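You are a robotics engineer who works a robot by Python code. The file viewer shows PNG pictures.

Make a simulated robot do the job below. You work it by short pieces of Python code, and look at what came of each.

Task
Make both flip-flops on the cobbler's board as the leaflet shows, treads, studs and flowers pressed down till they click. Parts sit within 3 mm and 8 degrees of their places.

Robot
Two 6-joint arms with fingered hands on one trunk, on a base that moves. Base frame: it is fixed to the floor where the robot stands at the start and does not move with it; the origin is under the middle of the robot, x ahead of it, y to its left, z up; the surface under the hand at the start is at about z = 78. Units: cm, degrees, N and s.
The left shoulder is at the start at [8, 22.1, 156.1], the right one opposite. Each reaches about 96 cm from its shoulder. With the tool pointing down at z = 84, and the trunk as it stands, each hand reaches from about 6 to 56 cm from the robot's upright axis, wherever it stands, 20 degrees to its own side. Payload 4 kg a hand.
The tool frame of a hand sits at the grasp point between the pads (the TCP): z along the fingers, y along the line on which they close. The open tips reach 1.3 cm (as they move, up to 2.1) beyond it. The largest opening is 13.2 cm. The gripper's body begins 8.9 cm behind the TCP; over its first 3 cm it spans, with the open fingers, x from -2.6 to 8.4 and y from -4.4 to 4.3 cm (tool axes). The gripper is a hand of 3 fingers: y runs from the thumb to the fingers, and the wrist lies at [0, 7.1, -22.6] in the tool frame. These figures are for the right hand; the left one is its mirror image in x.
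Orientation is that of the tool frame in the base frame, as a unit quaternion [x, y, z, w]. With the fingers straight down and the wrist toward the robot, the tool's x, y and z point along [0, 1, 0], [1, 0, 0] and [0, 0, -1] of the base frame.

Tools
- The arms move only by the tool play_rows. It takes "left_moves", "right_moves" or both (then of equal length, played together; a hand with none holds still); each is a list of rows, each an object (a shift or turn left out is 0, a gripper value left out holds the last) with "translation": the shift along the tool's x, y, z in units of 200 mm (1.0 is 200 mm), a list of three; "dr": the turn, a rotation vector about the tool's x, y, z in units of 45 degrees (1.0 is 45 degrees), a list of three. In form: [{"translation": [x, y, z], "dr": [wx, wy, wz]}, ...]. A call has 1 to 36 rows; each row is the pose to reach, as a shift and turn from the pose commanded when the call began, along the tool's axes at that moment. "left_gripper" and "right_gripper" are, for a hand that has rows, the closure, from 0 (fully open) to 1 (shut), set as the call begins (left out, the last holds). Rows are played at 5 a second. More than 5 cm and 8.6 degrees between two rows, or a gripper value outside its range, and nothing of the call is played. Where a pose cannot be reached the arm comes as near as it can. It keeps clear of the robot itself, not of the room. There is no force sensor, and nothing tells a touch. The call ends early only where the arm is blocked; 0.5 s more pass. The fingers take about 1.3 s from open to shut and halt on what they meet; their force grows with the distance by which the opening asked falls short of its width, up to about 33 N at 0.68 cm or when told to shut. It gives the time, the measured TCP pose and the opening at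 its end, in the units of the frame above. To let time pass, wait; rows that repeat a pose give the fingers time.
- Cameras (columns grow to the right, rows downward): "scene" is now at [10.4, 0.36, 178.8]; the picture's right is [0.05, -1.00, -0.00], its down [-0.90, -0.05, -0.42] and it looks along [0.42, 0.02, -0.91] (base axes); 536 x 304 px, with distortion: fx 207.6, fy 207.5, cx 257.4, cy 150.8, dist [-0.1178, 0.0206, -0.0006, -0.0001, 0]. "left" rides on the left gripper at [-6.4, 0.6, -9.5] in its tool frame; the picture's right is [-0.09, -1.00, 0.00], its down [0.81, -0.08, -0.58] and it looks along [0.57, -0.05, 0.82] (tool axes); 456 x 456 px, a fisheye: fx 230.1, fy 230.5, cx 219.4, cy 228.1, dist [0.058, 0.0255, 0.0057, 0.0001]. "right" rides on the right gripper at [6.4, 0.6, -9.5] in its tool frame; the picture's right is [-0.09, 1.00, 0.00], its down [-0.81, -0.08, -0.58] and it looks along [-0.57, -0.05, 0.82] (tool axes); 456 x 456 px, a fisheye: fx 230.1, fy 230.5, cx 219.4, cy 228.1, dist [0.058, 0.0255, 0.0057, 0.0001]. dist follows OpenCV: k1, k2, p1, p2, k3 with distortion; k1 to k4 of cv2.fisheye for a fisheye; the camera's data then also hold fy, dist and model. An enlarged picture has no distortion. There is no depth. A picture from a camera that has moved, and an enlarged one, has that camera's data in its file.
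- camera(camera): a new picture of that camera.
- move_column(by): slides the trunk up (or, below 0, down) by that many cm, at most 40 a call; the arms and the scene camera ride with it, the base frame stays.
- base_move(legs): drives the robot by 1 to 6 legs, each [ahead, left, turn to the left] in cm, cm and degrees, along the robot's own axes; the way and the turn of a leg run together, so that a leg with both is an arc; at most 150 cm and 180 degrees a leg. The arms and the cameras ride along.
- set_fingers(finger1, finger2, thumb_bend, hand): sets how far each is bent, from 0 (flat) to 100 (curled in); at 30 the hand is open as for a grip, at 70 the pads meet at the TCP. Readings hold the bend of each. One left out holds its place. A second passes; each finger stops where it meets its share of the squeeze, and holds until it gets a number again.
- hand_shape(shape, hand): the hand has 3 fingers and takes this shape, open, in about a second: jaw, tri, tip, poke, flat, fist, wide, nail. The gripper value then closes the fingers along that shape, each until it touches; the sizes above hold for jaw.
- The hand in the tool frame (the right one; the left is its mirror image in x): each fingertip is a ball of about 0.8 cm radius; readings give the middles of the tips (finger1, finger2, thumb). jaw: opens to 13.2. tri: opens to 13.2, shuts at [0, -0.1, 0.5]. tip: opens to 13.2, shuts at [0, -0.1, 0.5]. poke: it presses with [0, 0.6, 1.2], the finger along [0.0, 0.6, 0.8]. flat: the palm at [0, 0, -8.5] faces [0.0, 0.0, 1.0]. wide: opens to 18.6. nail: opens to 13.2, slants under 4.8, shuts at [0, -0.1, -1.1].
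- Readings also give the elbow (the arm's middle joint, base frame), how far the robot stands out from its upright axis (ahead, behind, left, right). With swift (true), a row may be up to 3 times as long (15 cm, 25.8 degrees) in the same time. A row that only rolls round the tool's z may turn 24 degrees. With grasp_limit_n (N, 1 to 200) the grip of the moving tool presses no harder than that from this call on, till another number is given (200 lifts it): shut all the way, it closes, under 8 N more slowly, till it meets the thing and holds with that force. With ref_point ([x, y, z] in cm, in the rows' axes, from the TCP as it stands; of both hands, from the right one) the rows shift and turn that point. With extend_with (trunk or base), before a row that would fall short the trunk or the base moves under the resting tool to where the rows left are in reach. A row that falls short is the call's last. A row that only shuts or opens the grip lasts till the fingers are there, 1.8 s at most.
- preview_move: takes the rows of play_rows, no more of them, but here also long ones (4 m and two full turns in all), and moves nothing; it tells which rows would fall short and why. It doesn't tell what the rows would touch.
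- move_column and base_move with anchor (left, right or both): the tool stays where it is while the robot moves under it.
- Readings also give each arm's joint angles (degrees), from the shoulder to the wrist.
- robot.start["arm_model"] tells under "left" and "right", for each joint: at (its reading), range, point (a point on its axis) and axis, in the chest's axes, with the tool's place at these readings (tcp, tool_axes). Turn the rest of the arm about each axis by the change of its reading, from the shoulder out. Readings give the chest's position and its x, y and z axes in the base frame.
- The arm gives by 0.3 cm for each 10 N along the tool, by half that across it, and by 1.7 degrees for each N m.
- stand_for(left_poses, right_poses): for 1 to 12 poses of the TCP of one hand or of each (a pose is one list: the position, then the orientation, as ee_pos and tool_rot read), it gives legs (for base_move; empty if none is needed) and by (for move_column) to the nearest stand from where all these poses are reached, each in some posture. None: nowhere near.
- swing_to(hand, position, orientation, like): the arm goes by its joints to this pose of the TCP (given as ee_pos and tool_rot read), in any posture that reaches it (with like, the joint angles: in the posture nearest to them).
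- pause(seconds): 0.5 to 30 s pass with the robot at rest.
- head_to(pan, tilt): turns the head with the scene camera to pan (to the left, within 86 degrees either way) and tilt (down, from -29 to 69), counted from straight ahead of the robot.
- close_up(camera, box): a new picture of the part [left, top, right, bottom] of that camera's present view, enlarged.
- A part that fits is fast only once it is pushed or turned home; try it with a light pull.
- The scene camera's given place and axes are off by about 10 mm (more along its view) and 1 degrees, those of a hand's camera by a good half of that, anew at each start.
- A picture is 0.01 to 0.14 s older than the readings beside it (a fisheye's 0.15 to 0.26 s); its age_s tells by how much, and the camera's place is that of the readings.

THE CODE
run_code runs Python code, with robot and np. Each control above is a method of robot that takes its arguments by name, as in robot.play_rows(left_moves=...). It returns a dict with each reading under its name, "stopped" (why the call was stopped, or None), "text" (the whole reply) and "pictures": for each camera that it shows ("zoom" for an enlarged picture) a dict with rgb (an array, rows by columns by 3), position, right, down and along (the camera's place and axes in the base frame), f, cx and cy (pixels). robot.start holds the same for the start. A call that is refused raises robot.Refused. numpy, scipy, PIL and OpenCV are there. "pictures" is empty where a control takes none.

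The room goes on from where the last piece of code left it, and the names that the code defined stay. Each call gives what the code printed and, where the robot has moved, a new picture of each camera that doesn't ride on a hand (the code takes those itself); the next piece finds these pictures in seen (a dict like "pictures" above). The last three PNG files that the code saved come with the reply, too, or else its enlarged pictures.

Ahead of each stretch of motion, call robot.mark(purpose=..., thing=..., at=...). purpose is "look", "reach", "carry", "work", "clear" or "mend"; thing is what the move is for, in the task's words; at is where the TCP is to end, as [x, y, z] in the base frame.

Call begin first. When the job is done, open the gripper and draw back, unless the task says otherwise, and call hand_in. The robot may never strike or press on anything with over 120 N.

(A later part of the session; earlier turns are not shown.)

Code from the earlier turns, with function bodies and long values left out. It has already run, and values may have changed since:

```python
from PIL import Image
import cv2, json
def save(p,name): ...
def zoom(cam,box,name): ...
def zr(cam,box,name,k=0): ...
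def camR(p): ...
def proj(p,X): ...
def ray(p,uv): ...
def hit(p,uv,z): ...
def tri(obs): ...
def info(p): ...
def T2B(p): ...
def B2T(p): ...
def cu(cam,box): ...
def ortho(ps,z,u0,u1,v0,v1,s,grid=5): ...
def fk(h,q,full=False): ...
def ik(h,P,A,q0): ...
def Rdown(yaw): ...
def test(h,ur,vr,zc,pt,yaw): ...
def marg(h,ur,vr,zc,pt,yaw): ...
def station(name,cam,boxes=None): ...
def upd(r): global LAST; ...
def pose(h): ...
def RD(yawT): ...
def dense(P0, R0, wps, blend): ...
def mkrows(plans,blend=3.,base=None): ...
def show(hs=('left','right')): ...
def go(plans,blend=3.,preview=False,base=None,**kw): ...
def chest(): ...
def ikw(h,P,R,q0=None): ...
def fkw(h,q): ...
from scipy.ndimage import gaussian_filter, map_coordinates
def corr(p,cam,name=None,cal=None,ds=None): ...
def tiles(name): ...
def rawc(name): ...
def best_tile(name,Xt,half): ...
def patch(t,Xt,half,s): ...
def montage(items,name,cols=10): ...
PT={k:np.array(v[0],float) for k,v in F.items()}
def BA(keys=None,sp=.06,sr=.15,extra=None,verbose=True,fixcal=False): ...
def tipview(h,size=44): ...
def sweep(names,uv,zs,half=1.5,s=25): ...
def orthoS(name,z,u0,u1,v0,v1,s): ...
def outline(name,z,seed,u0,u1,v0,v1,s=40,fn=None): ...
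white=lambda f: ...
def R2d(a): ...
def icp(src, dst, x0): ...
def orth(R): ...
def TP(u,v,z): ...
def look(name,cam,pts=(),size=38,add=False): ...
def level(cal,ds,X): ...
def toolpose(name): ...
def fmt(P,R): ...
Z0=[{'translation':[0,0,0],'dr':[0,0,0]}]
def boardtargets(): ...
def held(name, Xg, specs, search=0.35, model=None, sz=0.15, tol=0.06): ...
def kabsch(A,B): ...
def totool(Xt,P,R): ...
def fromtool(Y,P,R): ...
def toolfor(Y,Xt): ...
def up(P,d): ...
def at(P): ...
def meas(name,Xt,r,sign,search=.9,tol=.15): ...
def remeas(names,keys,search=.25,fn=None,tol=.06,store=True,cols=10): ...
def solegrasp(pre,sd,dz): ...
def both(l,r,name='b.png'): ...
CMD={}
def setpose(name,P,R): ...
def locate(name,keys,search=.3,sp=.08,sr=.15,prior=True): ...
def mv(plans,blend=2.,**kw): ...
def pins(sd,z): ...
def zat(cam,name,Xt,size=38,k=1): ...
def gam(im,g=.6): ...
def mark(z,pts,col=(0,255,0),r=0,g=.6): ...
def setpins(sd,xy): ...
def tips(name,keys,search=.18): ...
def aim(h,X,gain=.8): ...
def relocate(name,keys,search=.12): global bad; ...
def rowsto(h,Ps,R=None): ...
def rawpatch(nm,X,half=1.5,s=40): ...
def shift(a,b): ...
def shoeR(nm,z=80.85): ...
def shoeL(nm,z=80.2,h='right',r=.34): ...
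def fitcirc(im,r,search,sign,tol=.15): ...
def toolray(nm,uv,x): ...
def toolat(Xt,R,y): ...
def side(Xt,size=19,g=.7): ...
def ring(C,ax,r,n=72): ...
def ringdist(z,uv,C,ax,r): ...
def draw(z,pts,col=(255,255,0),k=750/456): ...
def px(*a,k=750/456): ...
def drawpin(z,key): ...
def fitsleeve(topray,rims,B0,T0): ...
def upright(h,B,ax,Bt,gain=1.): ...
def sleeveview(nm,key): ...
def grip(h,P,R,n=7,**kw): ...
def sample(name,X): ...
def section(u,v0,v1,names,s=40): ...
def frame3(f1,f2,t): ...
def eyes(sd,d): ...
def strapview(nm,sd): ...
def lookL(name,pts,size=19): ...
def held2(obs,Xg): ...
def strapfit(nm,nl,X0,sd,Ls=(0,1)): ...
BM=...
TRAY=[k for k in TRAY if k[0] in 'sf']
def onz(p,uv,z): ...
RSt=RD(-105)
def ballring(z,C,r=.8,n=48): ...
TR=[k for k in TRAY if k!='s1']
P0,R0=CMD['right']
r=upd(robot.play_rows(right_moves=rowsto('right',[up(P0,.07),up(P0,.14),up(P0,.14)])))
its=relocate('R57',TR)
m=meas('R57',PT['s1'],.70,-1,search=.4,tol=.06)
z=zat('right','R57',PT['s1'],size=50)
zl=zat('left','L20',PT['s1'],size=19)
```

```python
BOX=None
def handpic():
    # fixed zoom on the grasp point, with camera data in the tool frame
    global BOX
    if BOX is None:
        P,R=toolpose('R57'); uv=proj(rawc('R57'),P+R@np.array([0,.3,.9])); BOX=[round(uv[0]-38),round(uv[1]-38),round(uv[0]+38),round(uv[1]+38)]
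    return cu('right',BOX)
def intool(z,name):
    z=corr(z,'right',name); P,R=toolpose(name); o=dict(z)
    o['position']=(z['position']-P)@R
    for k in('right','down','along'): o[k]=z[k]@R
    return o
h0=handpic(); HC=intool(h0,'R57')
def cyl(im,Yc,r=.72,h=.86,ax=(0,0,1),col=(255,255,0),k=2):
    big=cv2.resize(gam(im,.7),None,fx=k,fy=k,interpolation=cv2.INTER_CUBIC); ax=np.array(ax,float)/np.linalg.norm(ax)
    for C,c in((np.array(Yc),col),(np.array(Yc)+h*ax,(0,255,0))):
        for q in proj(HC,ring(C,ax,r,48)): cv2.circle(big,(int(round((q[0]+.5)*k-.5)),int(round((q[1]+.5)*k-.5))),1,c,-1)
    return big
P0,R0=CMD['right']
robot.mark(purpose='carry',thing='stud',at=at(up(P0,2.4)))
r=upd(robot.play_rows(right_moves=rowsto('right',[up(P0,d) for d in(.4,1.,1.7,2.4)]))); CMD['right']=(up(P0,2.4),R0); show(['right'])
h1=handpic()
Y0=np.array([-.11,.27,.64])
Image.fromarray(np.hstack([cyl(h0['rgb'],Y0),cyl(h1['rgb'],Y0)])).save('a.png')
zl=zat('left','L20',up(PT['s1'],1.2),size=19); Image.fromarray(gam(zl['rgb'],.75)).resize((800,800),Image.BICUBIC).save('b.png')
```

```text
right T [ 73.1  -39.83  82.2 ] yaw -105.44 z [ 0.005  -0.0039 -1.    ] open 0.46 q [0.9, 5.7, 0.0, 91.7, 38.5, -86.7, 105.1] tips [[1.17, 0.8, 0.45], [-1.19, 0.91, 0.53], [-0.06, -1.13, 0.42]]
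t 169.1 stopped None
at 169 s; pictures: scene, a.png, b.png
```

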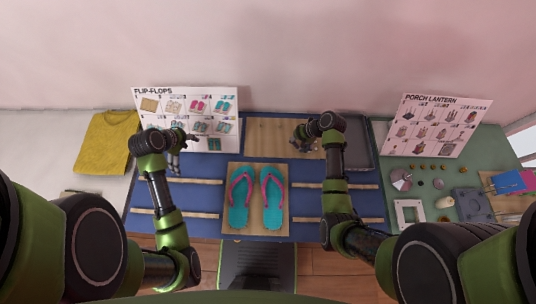

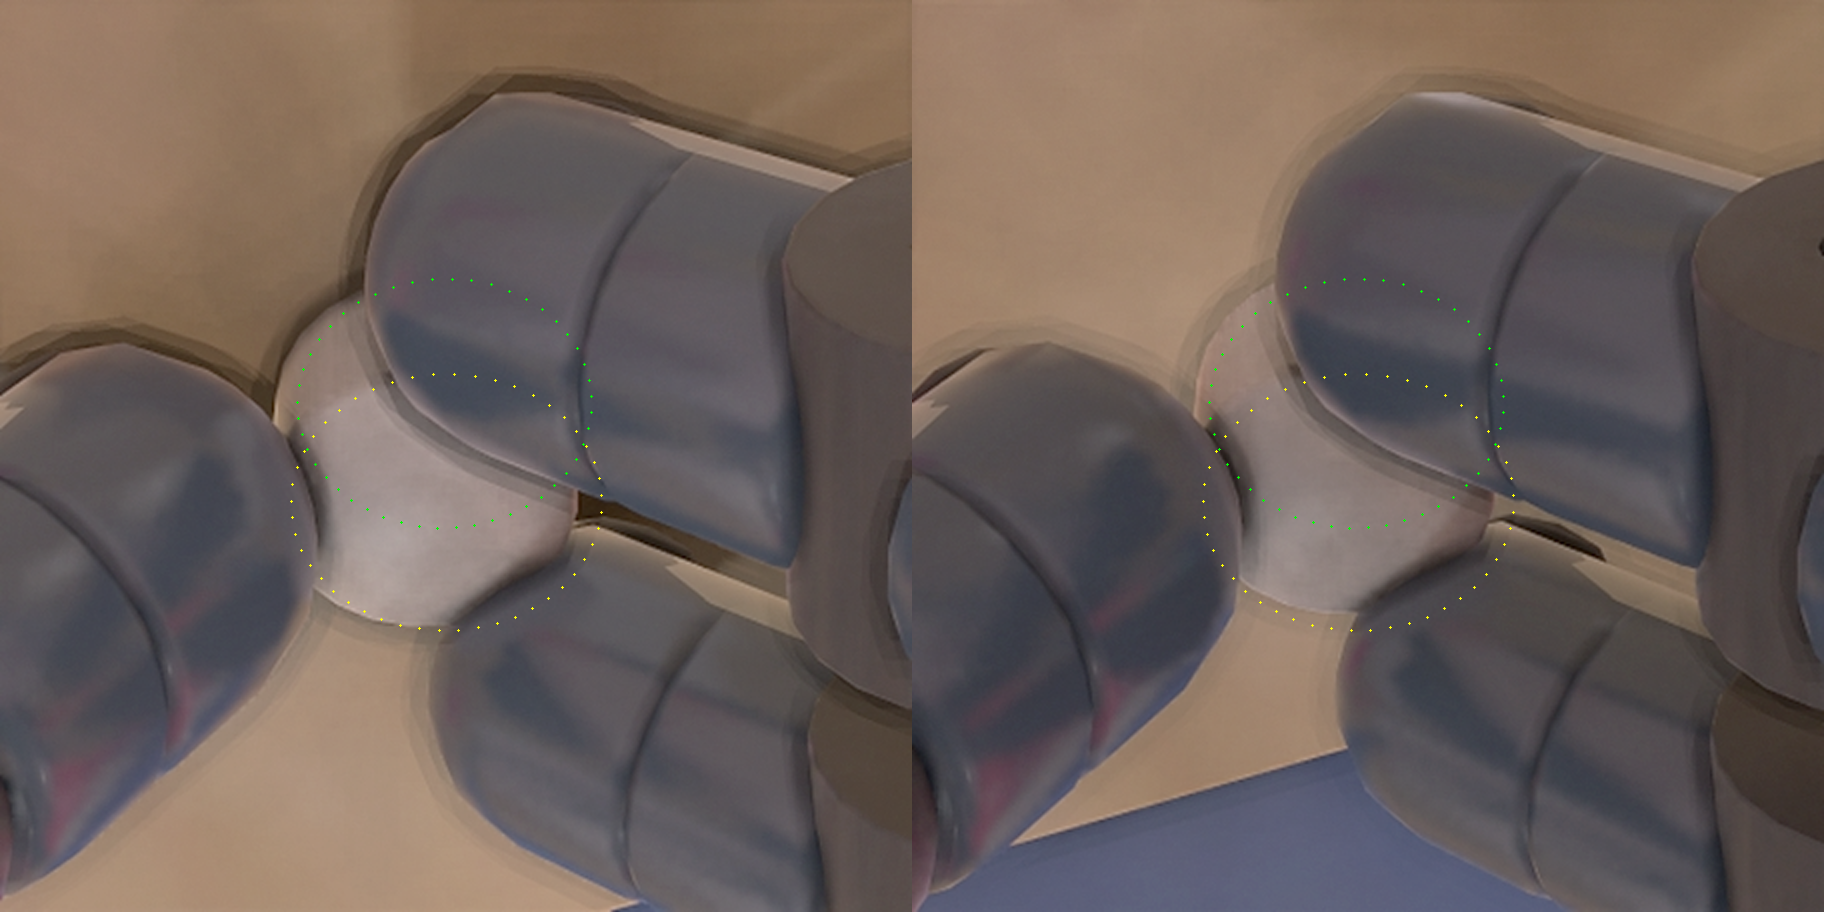

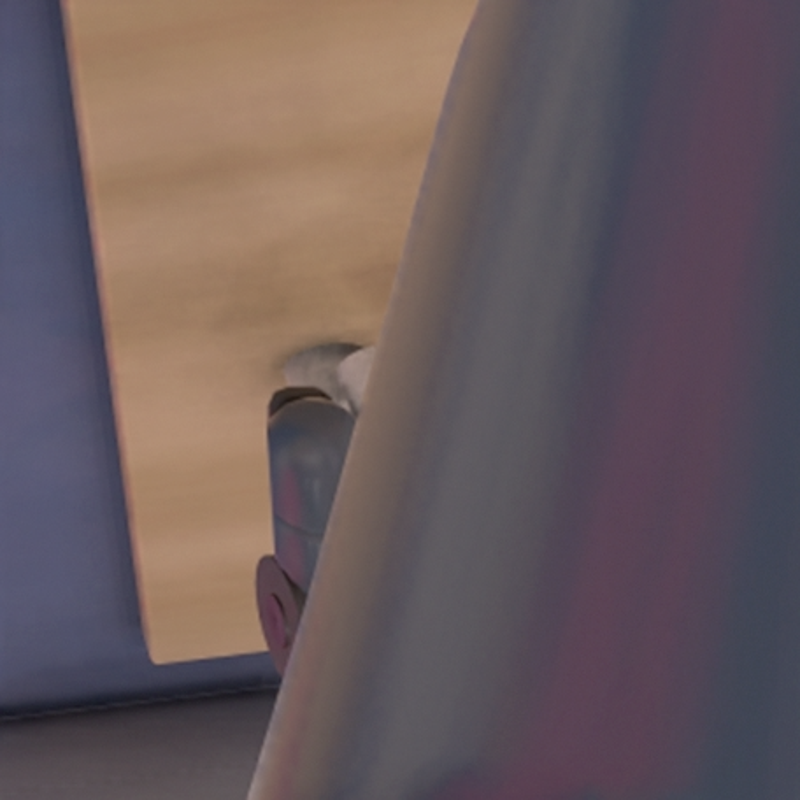

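```python
h2=handpic()
r=upd(robot.pause(seconds=.5)); show(['right'])
h3=handpic()
Y0=np.array([-.11,.2,.74])
Image.fromarray(np.hstack([cyl(h['rgb'],Y0)[200:720,150:750] for h in(h1,h2,h3)])).save('a.png')
for a,b in((h1,h2),(h2,h3),(h0,h1)):
    A=a['rgb'][270:330,150:230].astype(np.float32).mean(2); B=b['rgb'][270:330,150:230].astype(np.float32).mean(2)
    print([round(float(np.argmin(np.gradient(gaussian_filter(x[:,35:55].mean(1),1)))),1) for x in(A,B)],np.abs(A-B).mean().round(1))
```

```text
right T [ 73.12 -39.83  82.22] yaw -105.44 z [ 0.005  -0.0039 -1.    ] open 0.46 q [0.9, 5.7, 0.0, 91.7, 38.5, -86.7, 105.1] tips [[1.17, 0.8, 0.45], [-1.19, 0.91, 0.53], [-0.06, -1.13, 0.42]]
t 169.6 stopped None
[32.0, 33.0] 8.1
[33.0, 33.0] 4.3
[40.0, 32.0] 20.2
at 170 s; pictures: scene, a.png
```

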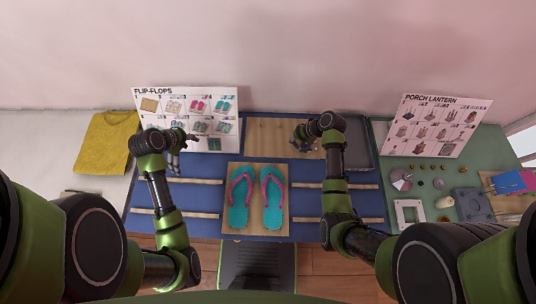

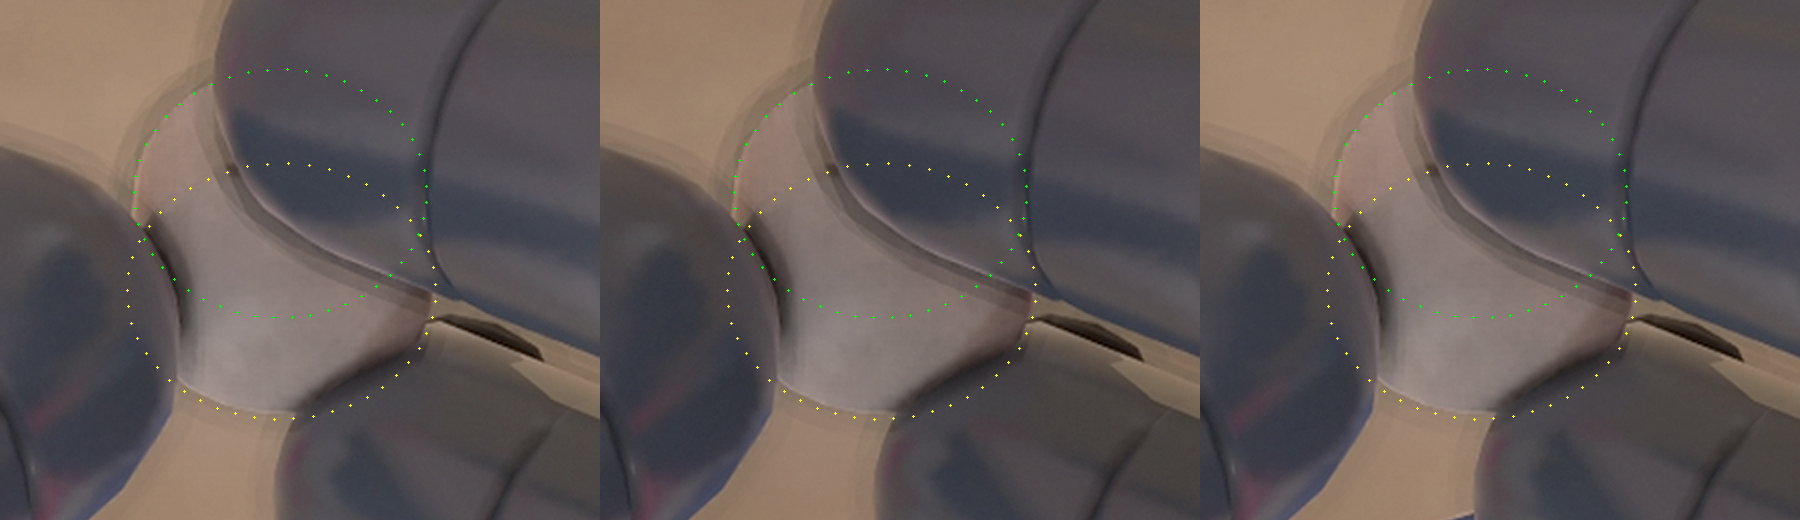

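```python
YB=np.array([-.10,.2,1.62])
for k in('QLo','QLi','QRi','QRo'):
    if k not in BM: BM.append(k)
def hover(key,dz,YB,R=None,via=True):
    R=RSt if R is None else R
    return toolat(up(PT[key],dz),R,YB)
Ph=hover('NLt',.7,YB); P0,R0=CMD['right']
robot.mark(purpose='carry',thing='stud',at=at(Ph))
Pm=np.array([P0[0],P0[1],Ph[2]+1.5])
mv({'right':[(Pm,RSt,2.),(up(Ph,1.8),RSt,3.),(Ph,RSt,.9)]},blend=2.5)
def boardview(nm,key,skip=(),size=19):
    ks=[k for k in BM if k not in skip]
    look(nm,'right',ks); locate(nm,ks); its=relocate(nm,ks); montage(its,'a.png',10)
    B=fromtool(YB,*CMD['right']); print('bottom',B.round(2),'err',(B-PT[key]).round(2))
    zl=zat('left','L20',up(PT[key],.5),size=size); drawpin(zl,key); draw(zl,ring(B,[0,0,1],.72,36))
    h=handpic(); im=cyl(h['rgb'],YB-[0,0,.86])
    Image.fromarray(np.hstack([cv2.resize(zl['big'],(912,912),interpolation=cv2.INTER_CUBIC),im])).save('b.png'); return zl,h
zl,h=boardview('R58','NLt',skip=('NLt','ELt'))
```

```text
16 rows
right T [ 59.92 -16.86  86.56] yaw -104.87 z [-0.002  -0.0057 -1.    ] open 0.43 q [-37.7, -2.1, 0.0, 107.9, 24.2, -74.1, 142.0] tips [[1.17, 0.8, 0.45], [-1.13, 0.76, 0.49], [-0.06, -1.13, 0.42]]
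t 173.6 stopped None
R58 resid {'g2': 0.03, 'g3': 0.01, 'g4': 0.018, 'NLa': 0.017, 'NLb': 0.011, 'NRt': 0.036, 'NRb': 0.016, 'ERt': 0.02, 'ERb': 0.026, 'ELa': 0.007, 'ELb': 0.012, 'QLo': 0.022, 'QRi': 0.023, 'QRo': 0.031}
  ds [ 0.14  0.02 -0.06] [-0.21  0.08 -0.09] tool [ 59.99 -16.77  86.55] yaw -104.96 tilt [-0.28 -0.26]
R58 resid {'g2': 0.028, 'g3': 0.011, 'g4': 0.014, 'NLa': 0.018, 'NLb': 0.011, 'NRt': 0.043, 'NRb': 0.008, 'ERt': 0.026, 'ERb': 0.02, 'ELa': 0.006, 'ELb': 0.015, 'QLo': 0.009, 'QRi': 0.015, 'QRo': 0.025} tool [ 60.   -16.77  86.52] yaw -104.95 tilt [-0.37 -0.3 ]
bottom [ 59.84 -16.95  84.91] err [-0.06  0.05  0.4 ]
at 174 s; pictures: scene, a.png, b.png
```

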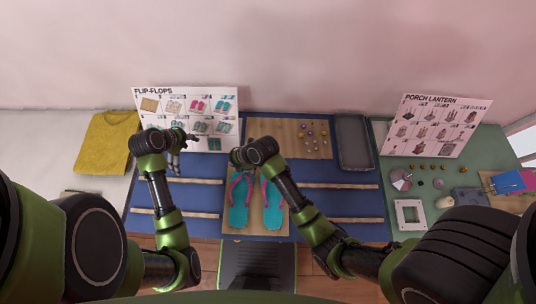

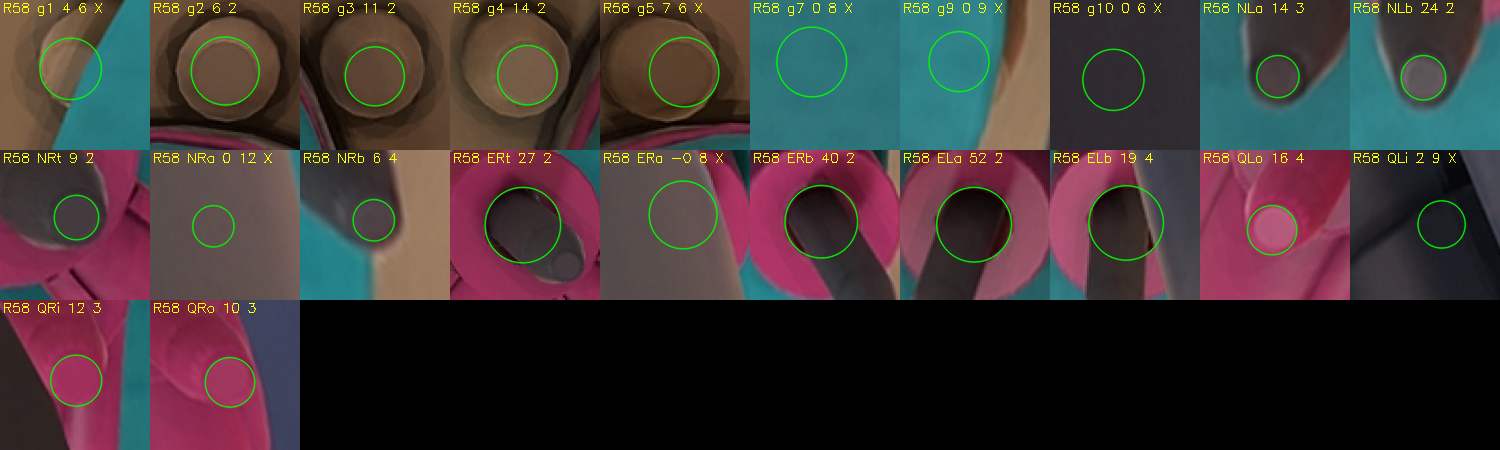

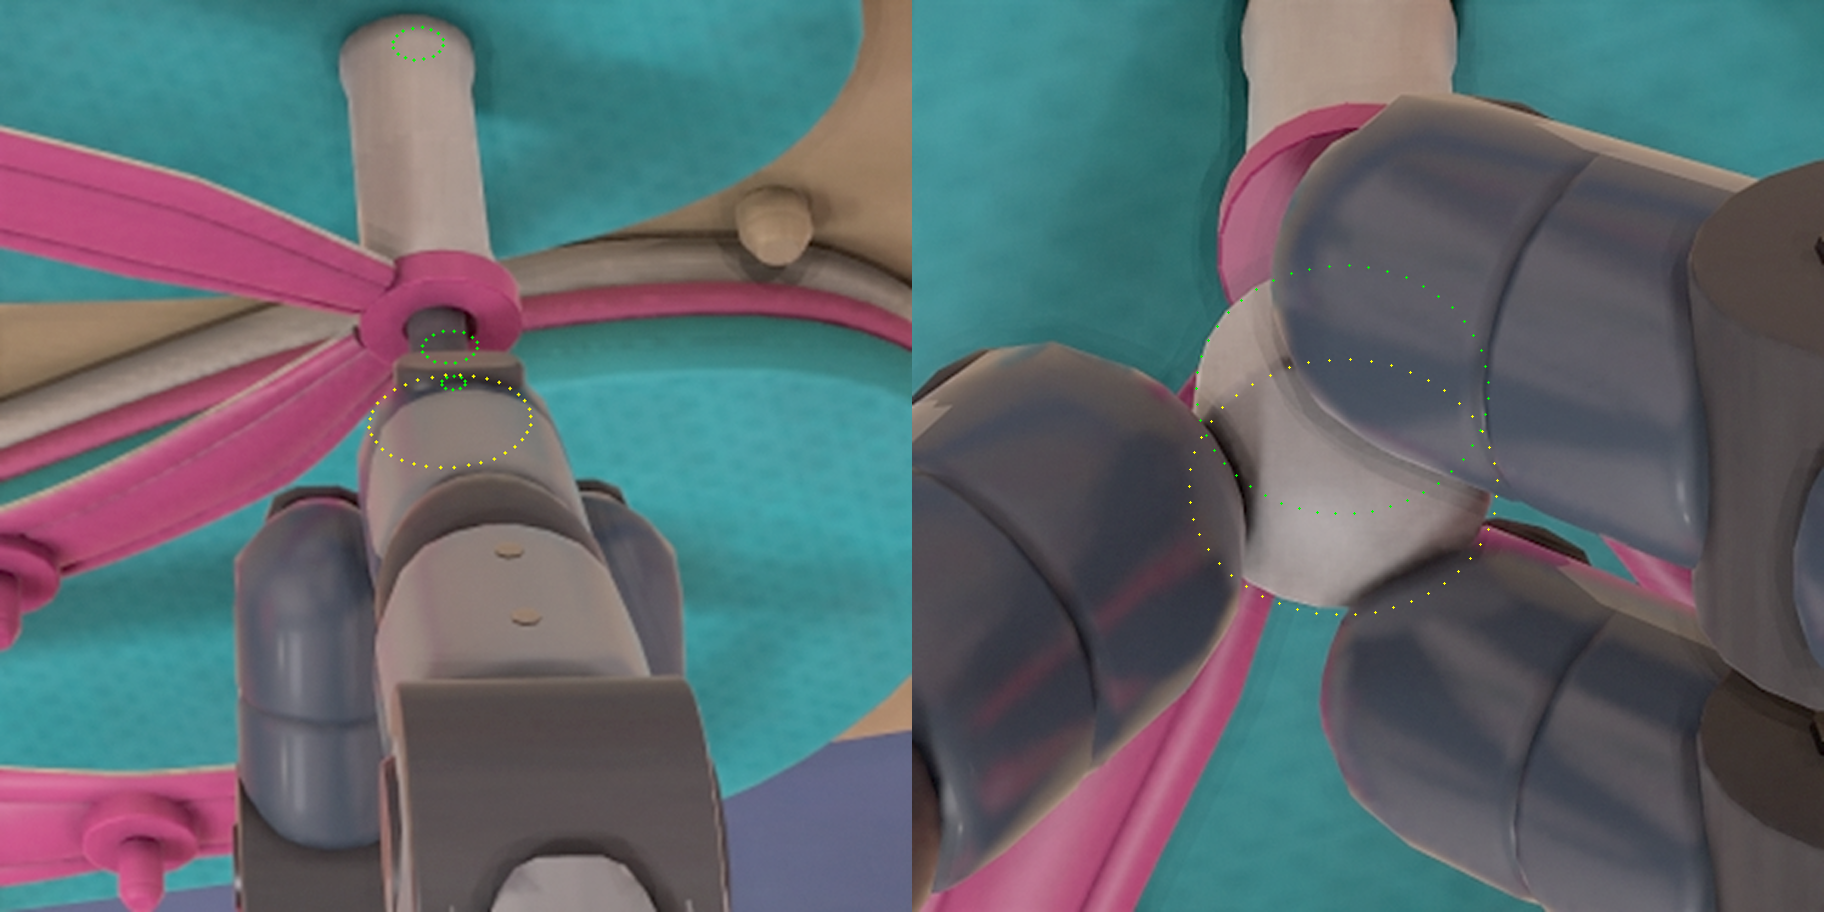

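```python
def lower(key,zb,YB,gain=.8,step=.25):
    P0,R0=CMD['right']; B=fromtool(YB,P0,R0); e=PT[key]-B; d=np.array([gain*e[0],gain*e[1],0]); dz=zb-B[2]
    n=max(2,int(np.ceil(abs(dz)/step))); Ps=[P0+T2B(d)*min(1,(i+1)/1.5)+[0,0,dz*(i+1)/n] for i in range(n)]
    r=upd(robot.play_rows(right_moves=rowsto('right',Ps))); CMD['right']=(Ps[-1],R0); show(['right'])
    return r
robot.mark(purpose='carry',thing='stud',at=at(toolat([*PT['NLt'][:2],83.9],RSt,YB)))
PT['NLt'][1]-=.02
lower('NLt',83.9,YB)
zl,h=boardview('R59','NLt',skip=('NLt','ELt'))
```

```text
right T [ 59.97 -16.97  85.53] yaw -104.87 z [-0.0039 -0.005  -1.    ] open 0.43 q [-37.5, -2.4, 0.0, 106.8, 24.6, -72.8, 141.1] tips [[1.21, 0.56, 0.41], [-1.2, 0.76, 0.39], [-0.01, -1.11, 0.25]]
t 175.2 stopped None
R59 resid {'g2': 0.021, 'g3': 0.023, 'g4': 0.056, 'NLa': 0.012, 'NLb': 0.019, 'NRt': 0.034, 'NRb': 0.014, 'ERt': 0.034, 'ERb': 0.021, 'ELa': 0.003, 'ELb': 0.013, 'QLo': 0.004, 'QRi': 0.018, 'QRo': 0.024}
  ds [ 0.08  0.05 -0.01] [-0.14  0.21 -0.05] tool [ 59.97 -16.93  85.65] yaw -104.95 tilt [-0.37 -0.31]
R59 resid {'g2': 0.035, 'g3': 0.012, 'g4': 0.052, 'NLa': 0.009, 'NLb': 0.018, 'NRt': 0.041, 'NRb': 0.017, 'ERt': 0.024, 'ERb': 0.014, 'ELa': 0.004, 'ELb': 0.01, 'QLo': 0.004, 'QRi': 0.012, 'QRo': 0.024} tool [ 59.98 -16.94  85.66] yaw -104.98 tilt [-0.38 -0.29]
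bottom [ 59.83 -17.12  84.04] err [-0.07 -0.1  -0.47]
at 175 s; pictures: scene, a.png, b.png
```

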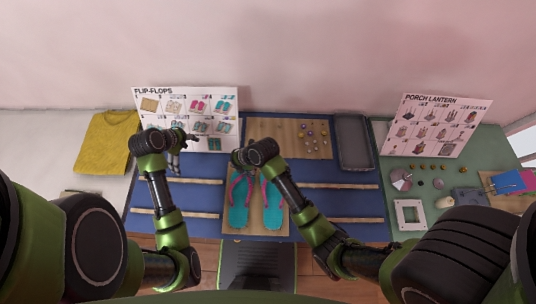

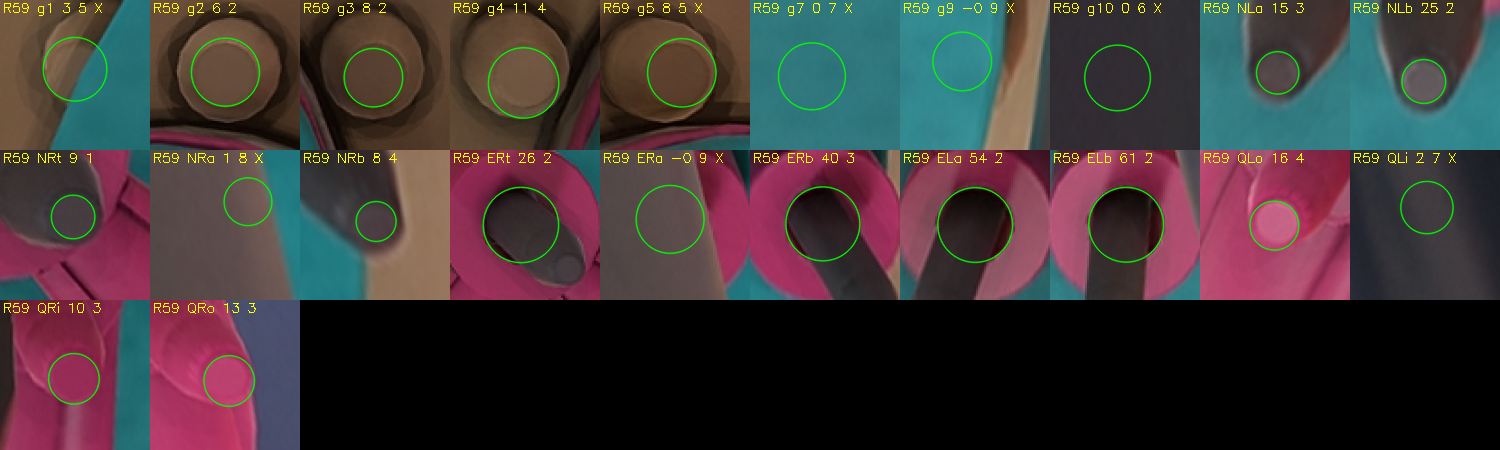

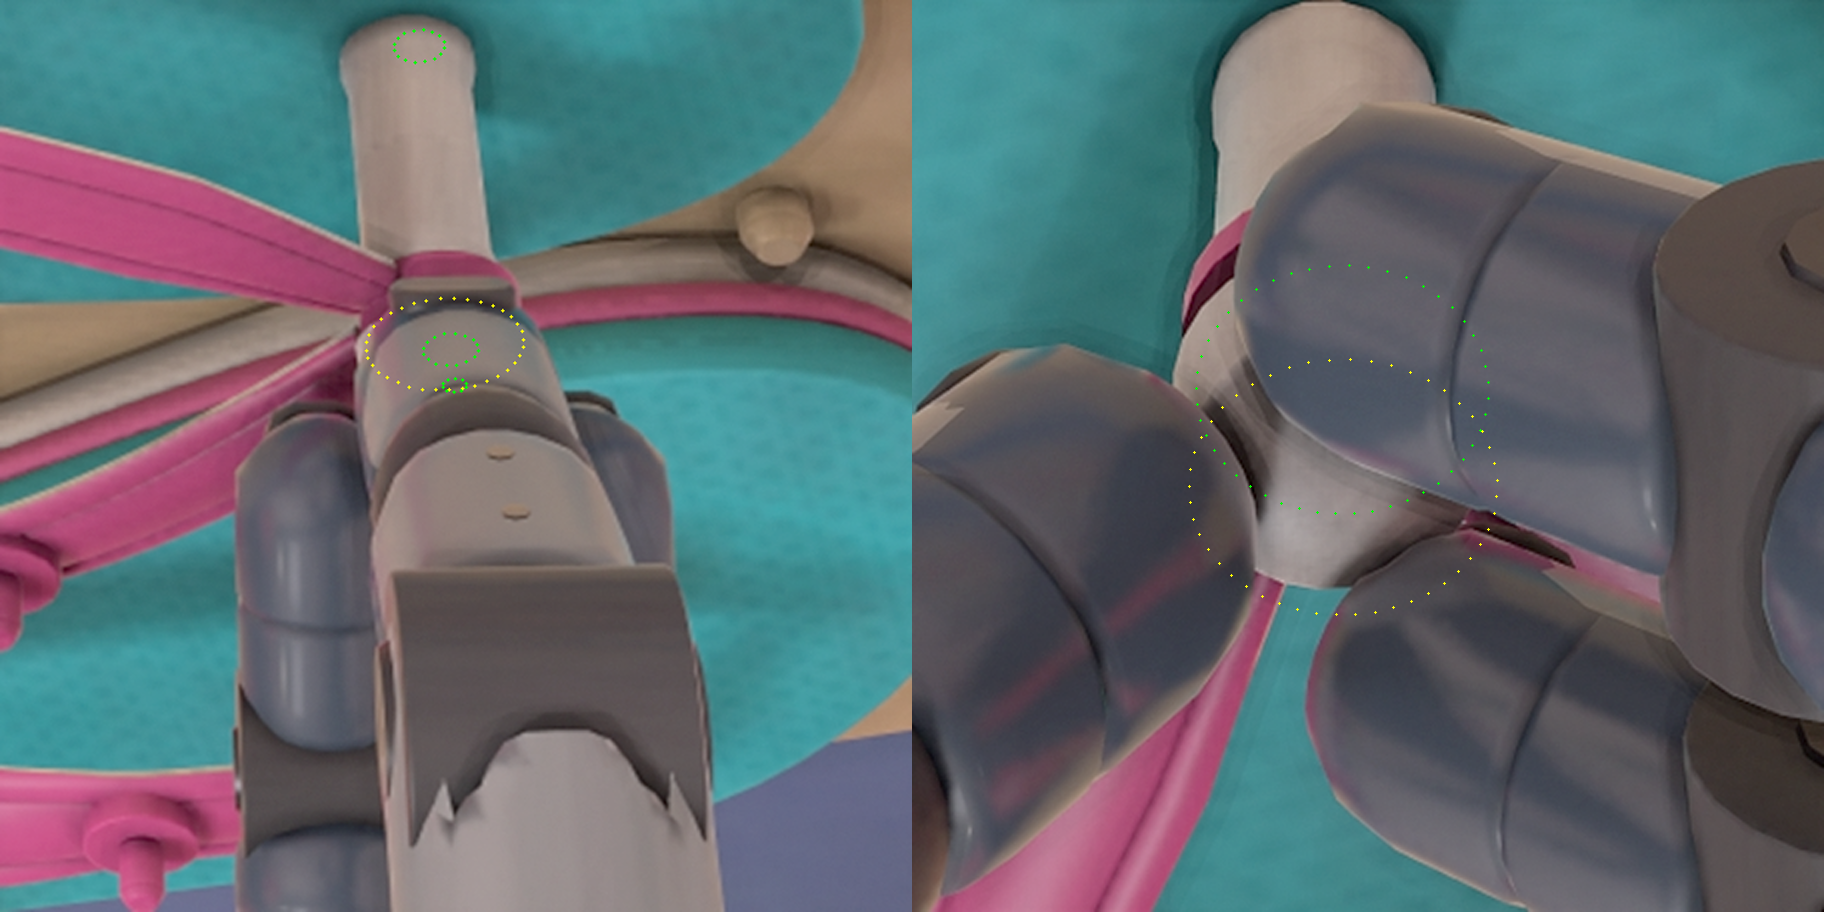

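```python
def onpin(nm,key,zs,hh=None):
    hh=handpic() if hh is None else hh; P,R=toolpose(nm); out=[]
    for zb in zs:
        Yb_=totool([*PT[key][:2],zb],P,R); im=cyl(hh['rgb'],Yb_-[0,0,.86],k=3); im=im[250:1050,300:1000].copy(); cv2.putText(im,'%.2f'%zb,(5,25),0,.8,(255,255,0),2); out.append(im)
    return np.hstack(out)
Image.fromarray(onpin('R59','NLt',[83.8,83.95,84.1],h)).save('a.png')
# stud shape from the unobstructed view R55
out=[]
for k in('s1','s3','s6'):
    b=best_tile('R55',PT[k],1.2); z=dict(b[2]); z.pop('big',None); draw(z,ring(PT[k],[0,0,1],.72,48)); draw(z,ring(up(PT[k],-.86),[0,0,1],.72,48),(0,255,0))
    q=(proj(z,T2B(up(PT[k],-.4)))*750/456).astype(int); big=np.pad(z['big'],((200,200),(200,200),(0,0))); out.append(cv2.resize(big[q[1]:q[1]+400,q[0]:q[0]+400],(600,600),interpolation=cv2.INTER_CUBIC))
Image.fromarray(np.hstack(out)).save('b.png')
```

```text
at 175 s; pictures: b.png
```

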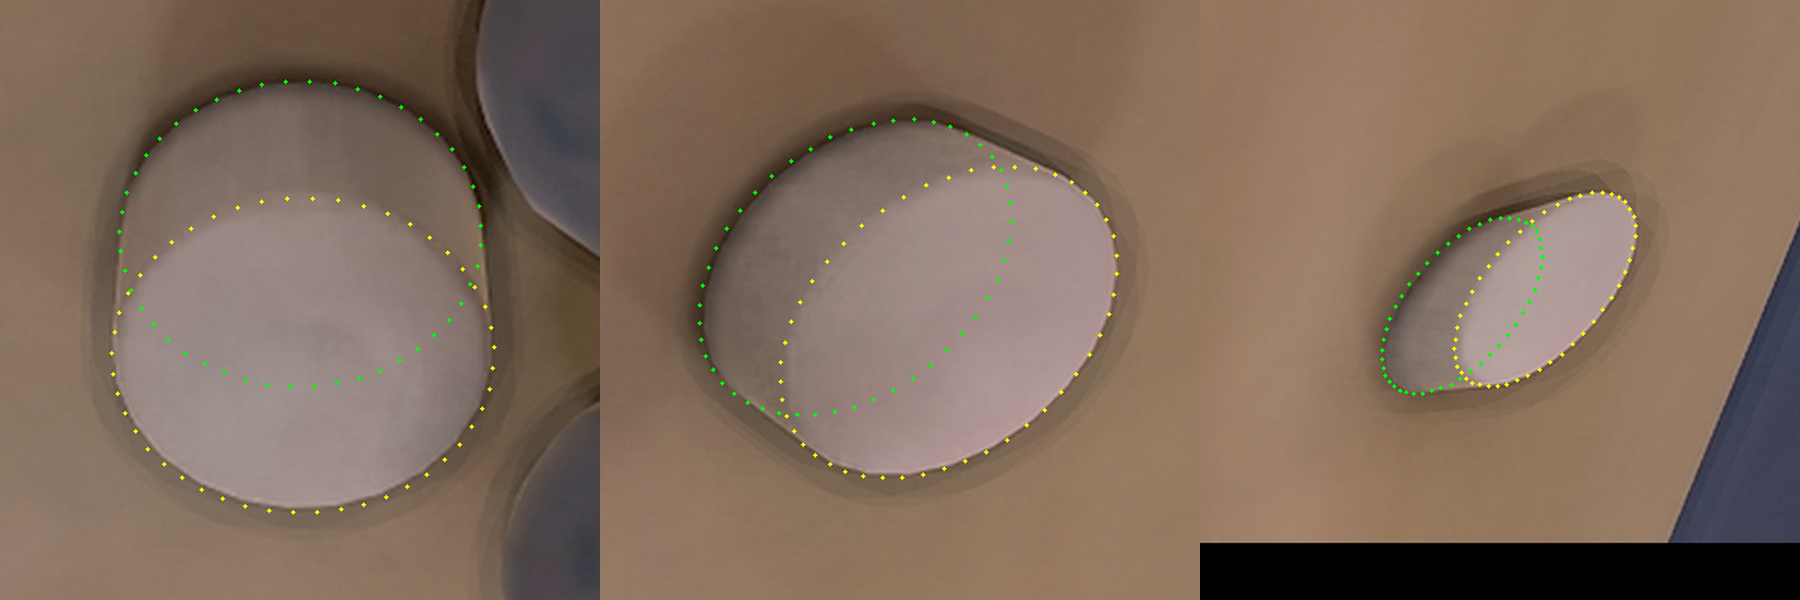

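View a.png

```text
The path a.png is not an absolute path, it should start with `/`. Maybe you meant /a.png?
```

```python
cyl.__defaults__=(.70,.87,(0,0,1),(255,255,0),2)
Image.fromarray(onpin('R59','NLt',[83.8,83.95,84.1],h)).resize((1800,686),Image.LANCZOS).save('c.png')
```

```text
at 175 s; pictures: c.png
```

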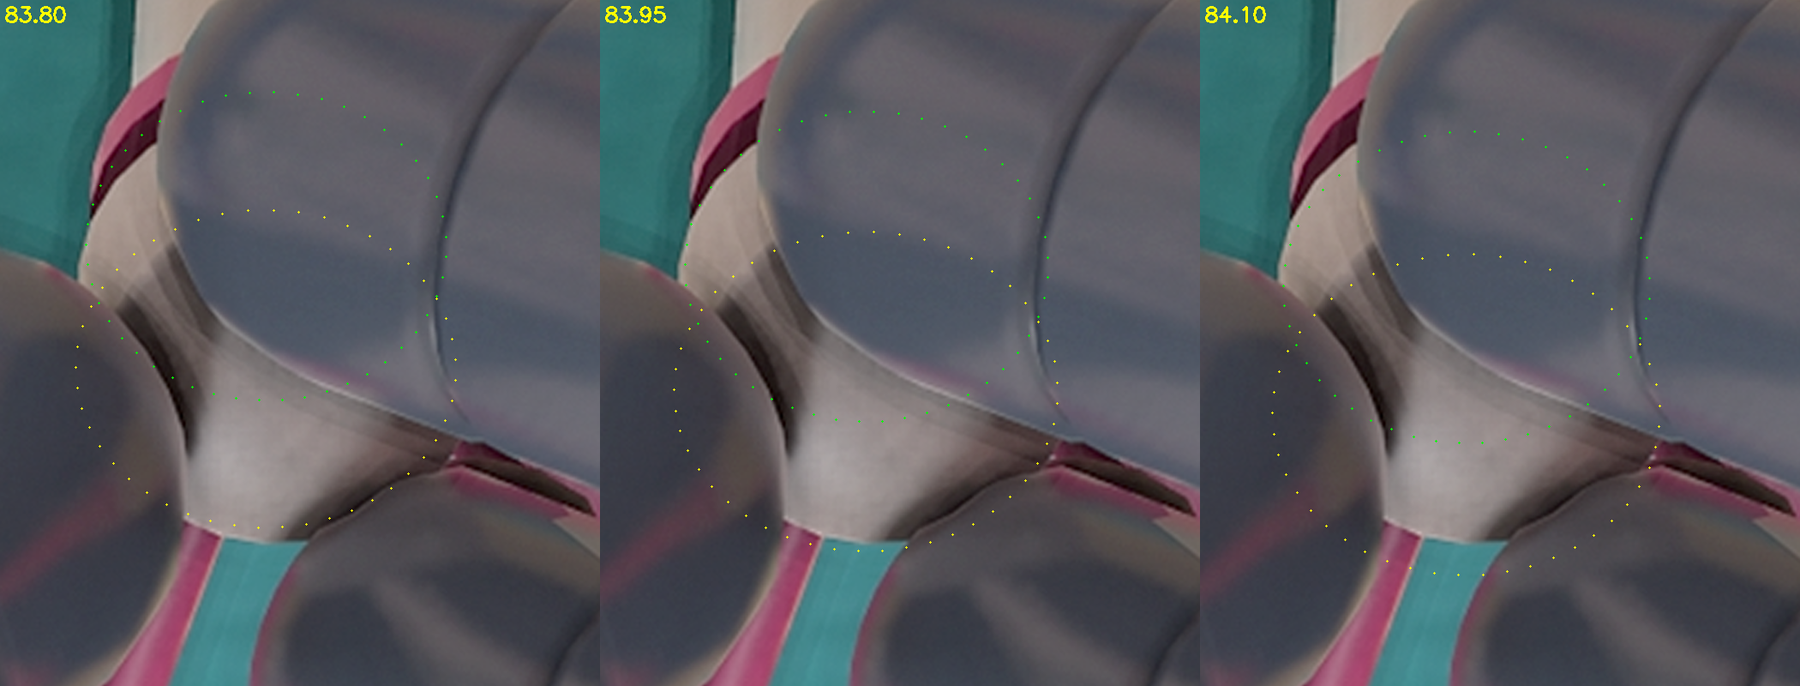

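```python
def pushdz(dz,n=3,hold=1,**kw):
    P0,R0=CMD['right']; Ps=[up(P0,dz*(i+1)/n) for i in range(n)]; Ps+= [Ps[-1]]*hold
    r=upd(robot.play_rows(right_moves=rowsto('right',Ps),**kw)); CMD['right']=(Ps[-1],R0); show(['right']); return r
robot.mark(purpose='work',thing='stud',at=at(up(CMD['right'][0],-.3)))
P59=CMD['right']
pushdz(-.5,hold=0)
CMD['right']=(up(P59[0],-.25),P59[1])
ks=[k for k in BM if k not in('NLt','ELt')]
look('R60','right',ks); locate('R60',ks); relocate('R60',ks); h=handpic()
Image.fromarray(onpin('R60','NLt',[83.8,83.95,84.1],h)).resize((1800,686),Image.LANCZOS).save('a.png')
zl=zat('left','L20',up(PT['NLt'],.2),size=19); Image.fromarray(np.hstack([gam(zl['rgb'],.7),gam(h['rgb'],.7)])).resize((1600,800),Image.BICUBIC).save('b.png')
```

```text
right T [ 59.91 -16.91  85.36] yaw -104.87 z [-0.0039 -0.005  -1.    ] open 0.28 q [-37.5, -2.5, 0.0, 106.3, 24.6, -72.3, 140.9] tips [[1.18, 0.52, 0.41], [-1.26, 0.66, 0.45], [0.05, -0.75, 0.26]]
t 176.1 stopped None
R60 resid {'g2': 0.013, 'g3': 0.017, 'g4': 0.062, 'g5': 0.036, 'NLa': 0.013, 'NLb': 0.019, 'NRt': 0.034, 'NRb': 0.013, 'ERt': 0.038, 'ERb': 0.021, 'ELa': 0.003, 'ELb': 0.01, 'QLo': 0.007, 'QRi': 0.017, 'QRo': 0.02}
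  ds [0.12 0.11 0.04] [-0.22  0.11 -0.04] tool [ 59.96 -16.93  85.4 ] yaw -104.94 tilt [-0.38 -0.3 ]
R60 resid {'g2': 0.015, 'g3': 0.021, 'g4': 0.013, 'NLa': 0.014, 'NLb': 0.018, 'NRt': 0.033, 'ERt': 0.037, 'ERb': 0.016, 'ELa': 0.001, 'ELb': 0.01, 'QLo': 0.007, 'QRi': 0.017, 'QRo': 0.017} tool [ 59.97 -16.93  85.4 ] yaw -104.93 tilt [-0.37 -0.3 ]
at 176 s; pictures: scene, a.png, b.png
```

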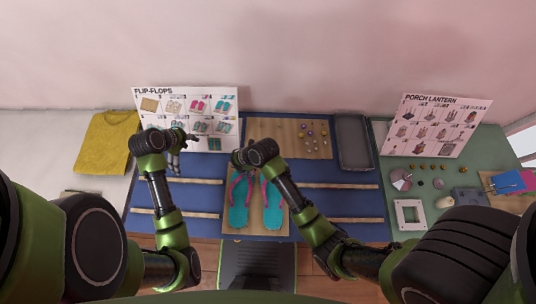

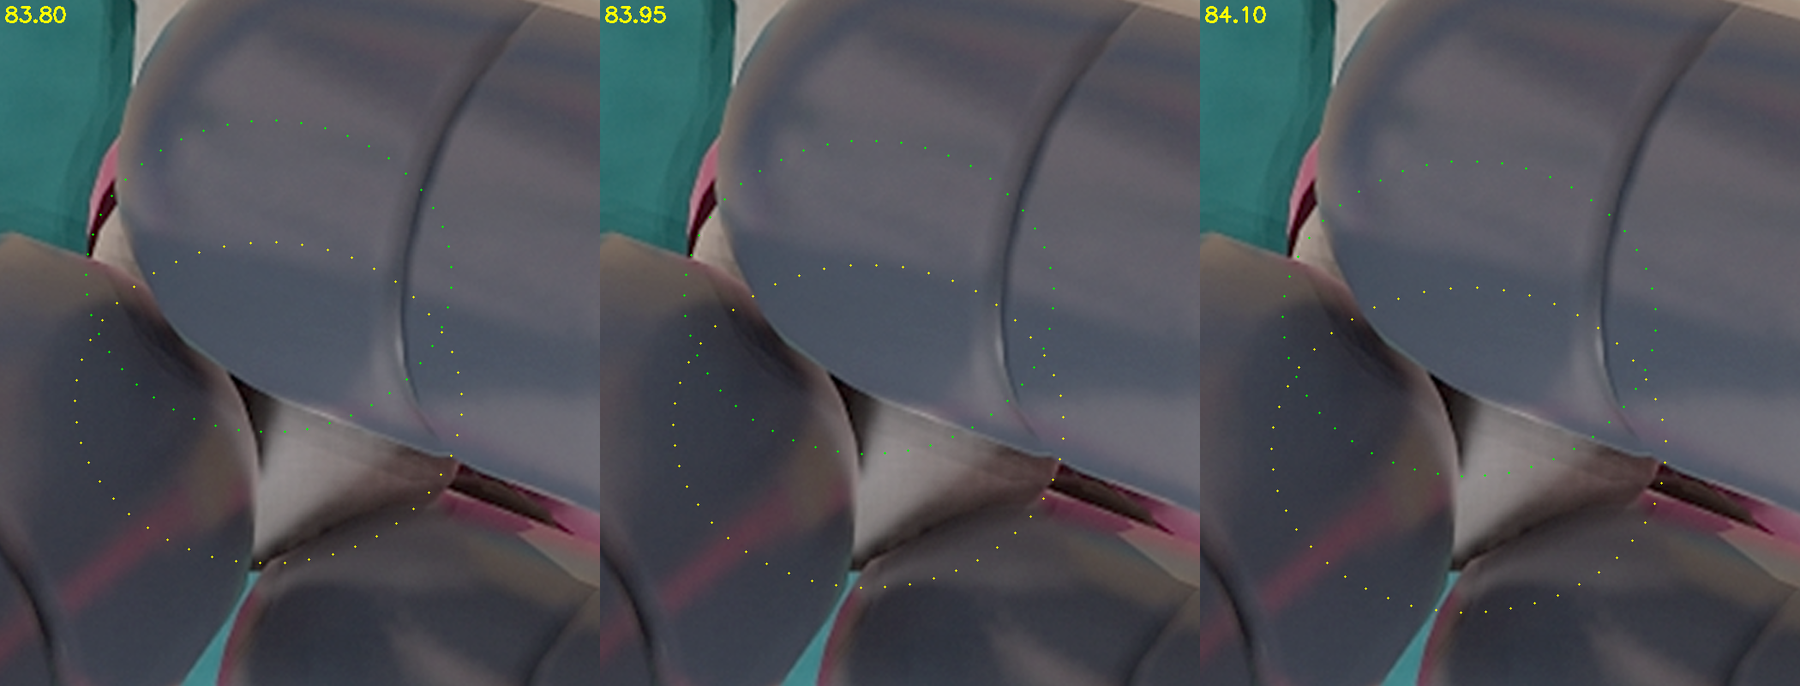

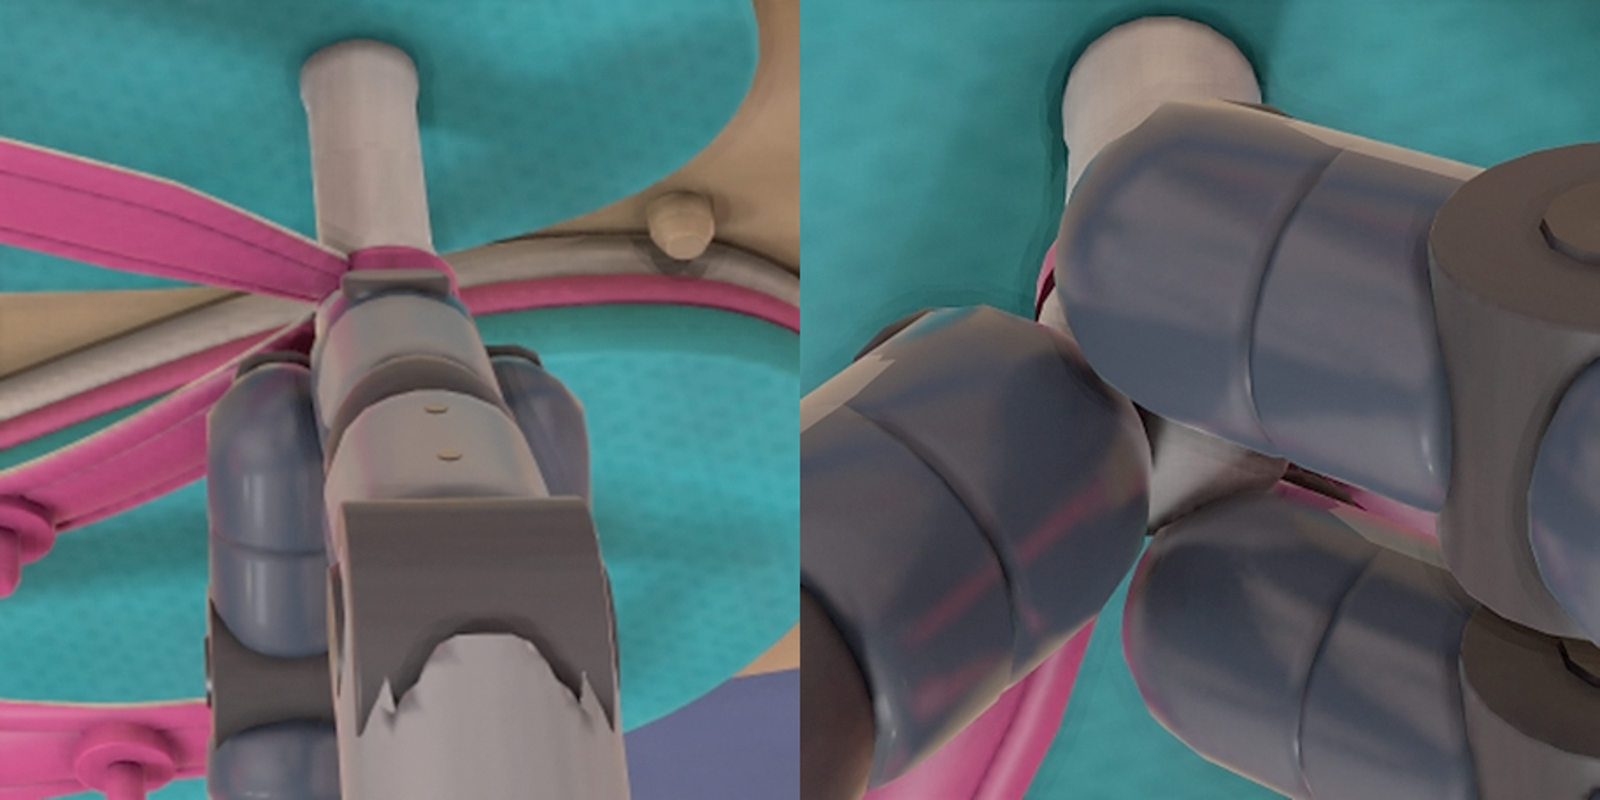

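```python
robot.mark(purpose='work',thing='stud',at=at(up(CMD['right'][0],.3)))
P0,R0=CMD['right']
pushdz(.7,n=2,hold=1,right_gripper=.78,grasp_limit_n=200)
CMD['right']=(up(P0,.32),R0)
look('R61','right',ks); locate('R61',ks); relocate('R61',ks); h=handpic()
Image.fromarray(onpin('R61','NLt',[83.8,83.9,84.0],h)).resize((1800,686),Image.LANCZOS).save('a.png')
zl=zat('left','L20',up(PT['NLt'],-.2),size=19); Image.fromarray(np.hstack([gam(zl['rgb'],.7),gam(h['rgb'],.7)])).resize((1600,800),Image.BICUBIC).save('b.png')
```

```text
right T [ 59.89 -16.94  85.67] yaw -104.87 z [-0.002  -0.0057 -1.    ] open 2.82 q [-37.4, -2.4, 0.0, 107.0, 24.5, -73.0, 141.2] tips [[1.23, 2.1, 0.54], [-1.18, 2.09, 0.51], [0.06, -2.32, 0.45]]
t 177.3 stopped None
R61 resid {'g2': 0.023, 'g3': 0.017, 'g4': 0.014, 'NLa': 0.016, 'NLb': 0.012, 'NRt': 0.031, 'ERt': 0.026, 'ERb': 0.012, 'ELa': 0.005, 'ELb': 0.013, 'QLo': 0.015, 'QRo': 0.03}
  ds [ 0.13  0.02 -0.14] [-0.09  0.08 -0.04] tool [ 59.96 -17.01  85.69] yaw -104.94 tilt [-0.34 -0.32]
R61 resid {'g2': 0.03, 'g3': 0.011, 'g4': 0.049, 'NLa': 0.013, 'NLb': 0.012, 'NRt': 0.038, 'ERt': 0.023, 'ERb': 0.01, 'ELa': 0.007, 'ELb': 0.014, 'QLo': 0.011, 'QRo': 0.026} tool [ 59.97 -17.01  85.69] yaw -104.95 tilt [-0.37 -0.31]
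at 177 s; pictures: scene, a.png, b.png
```

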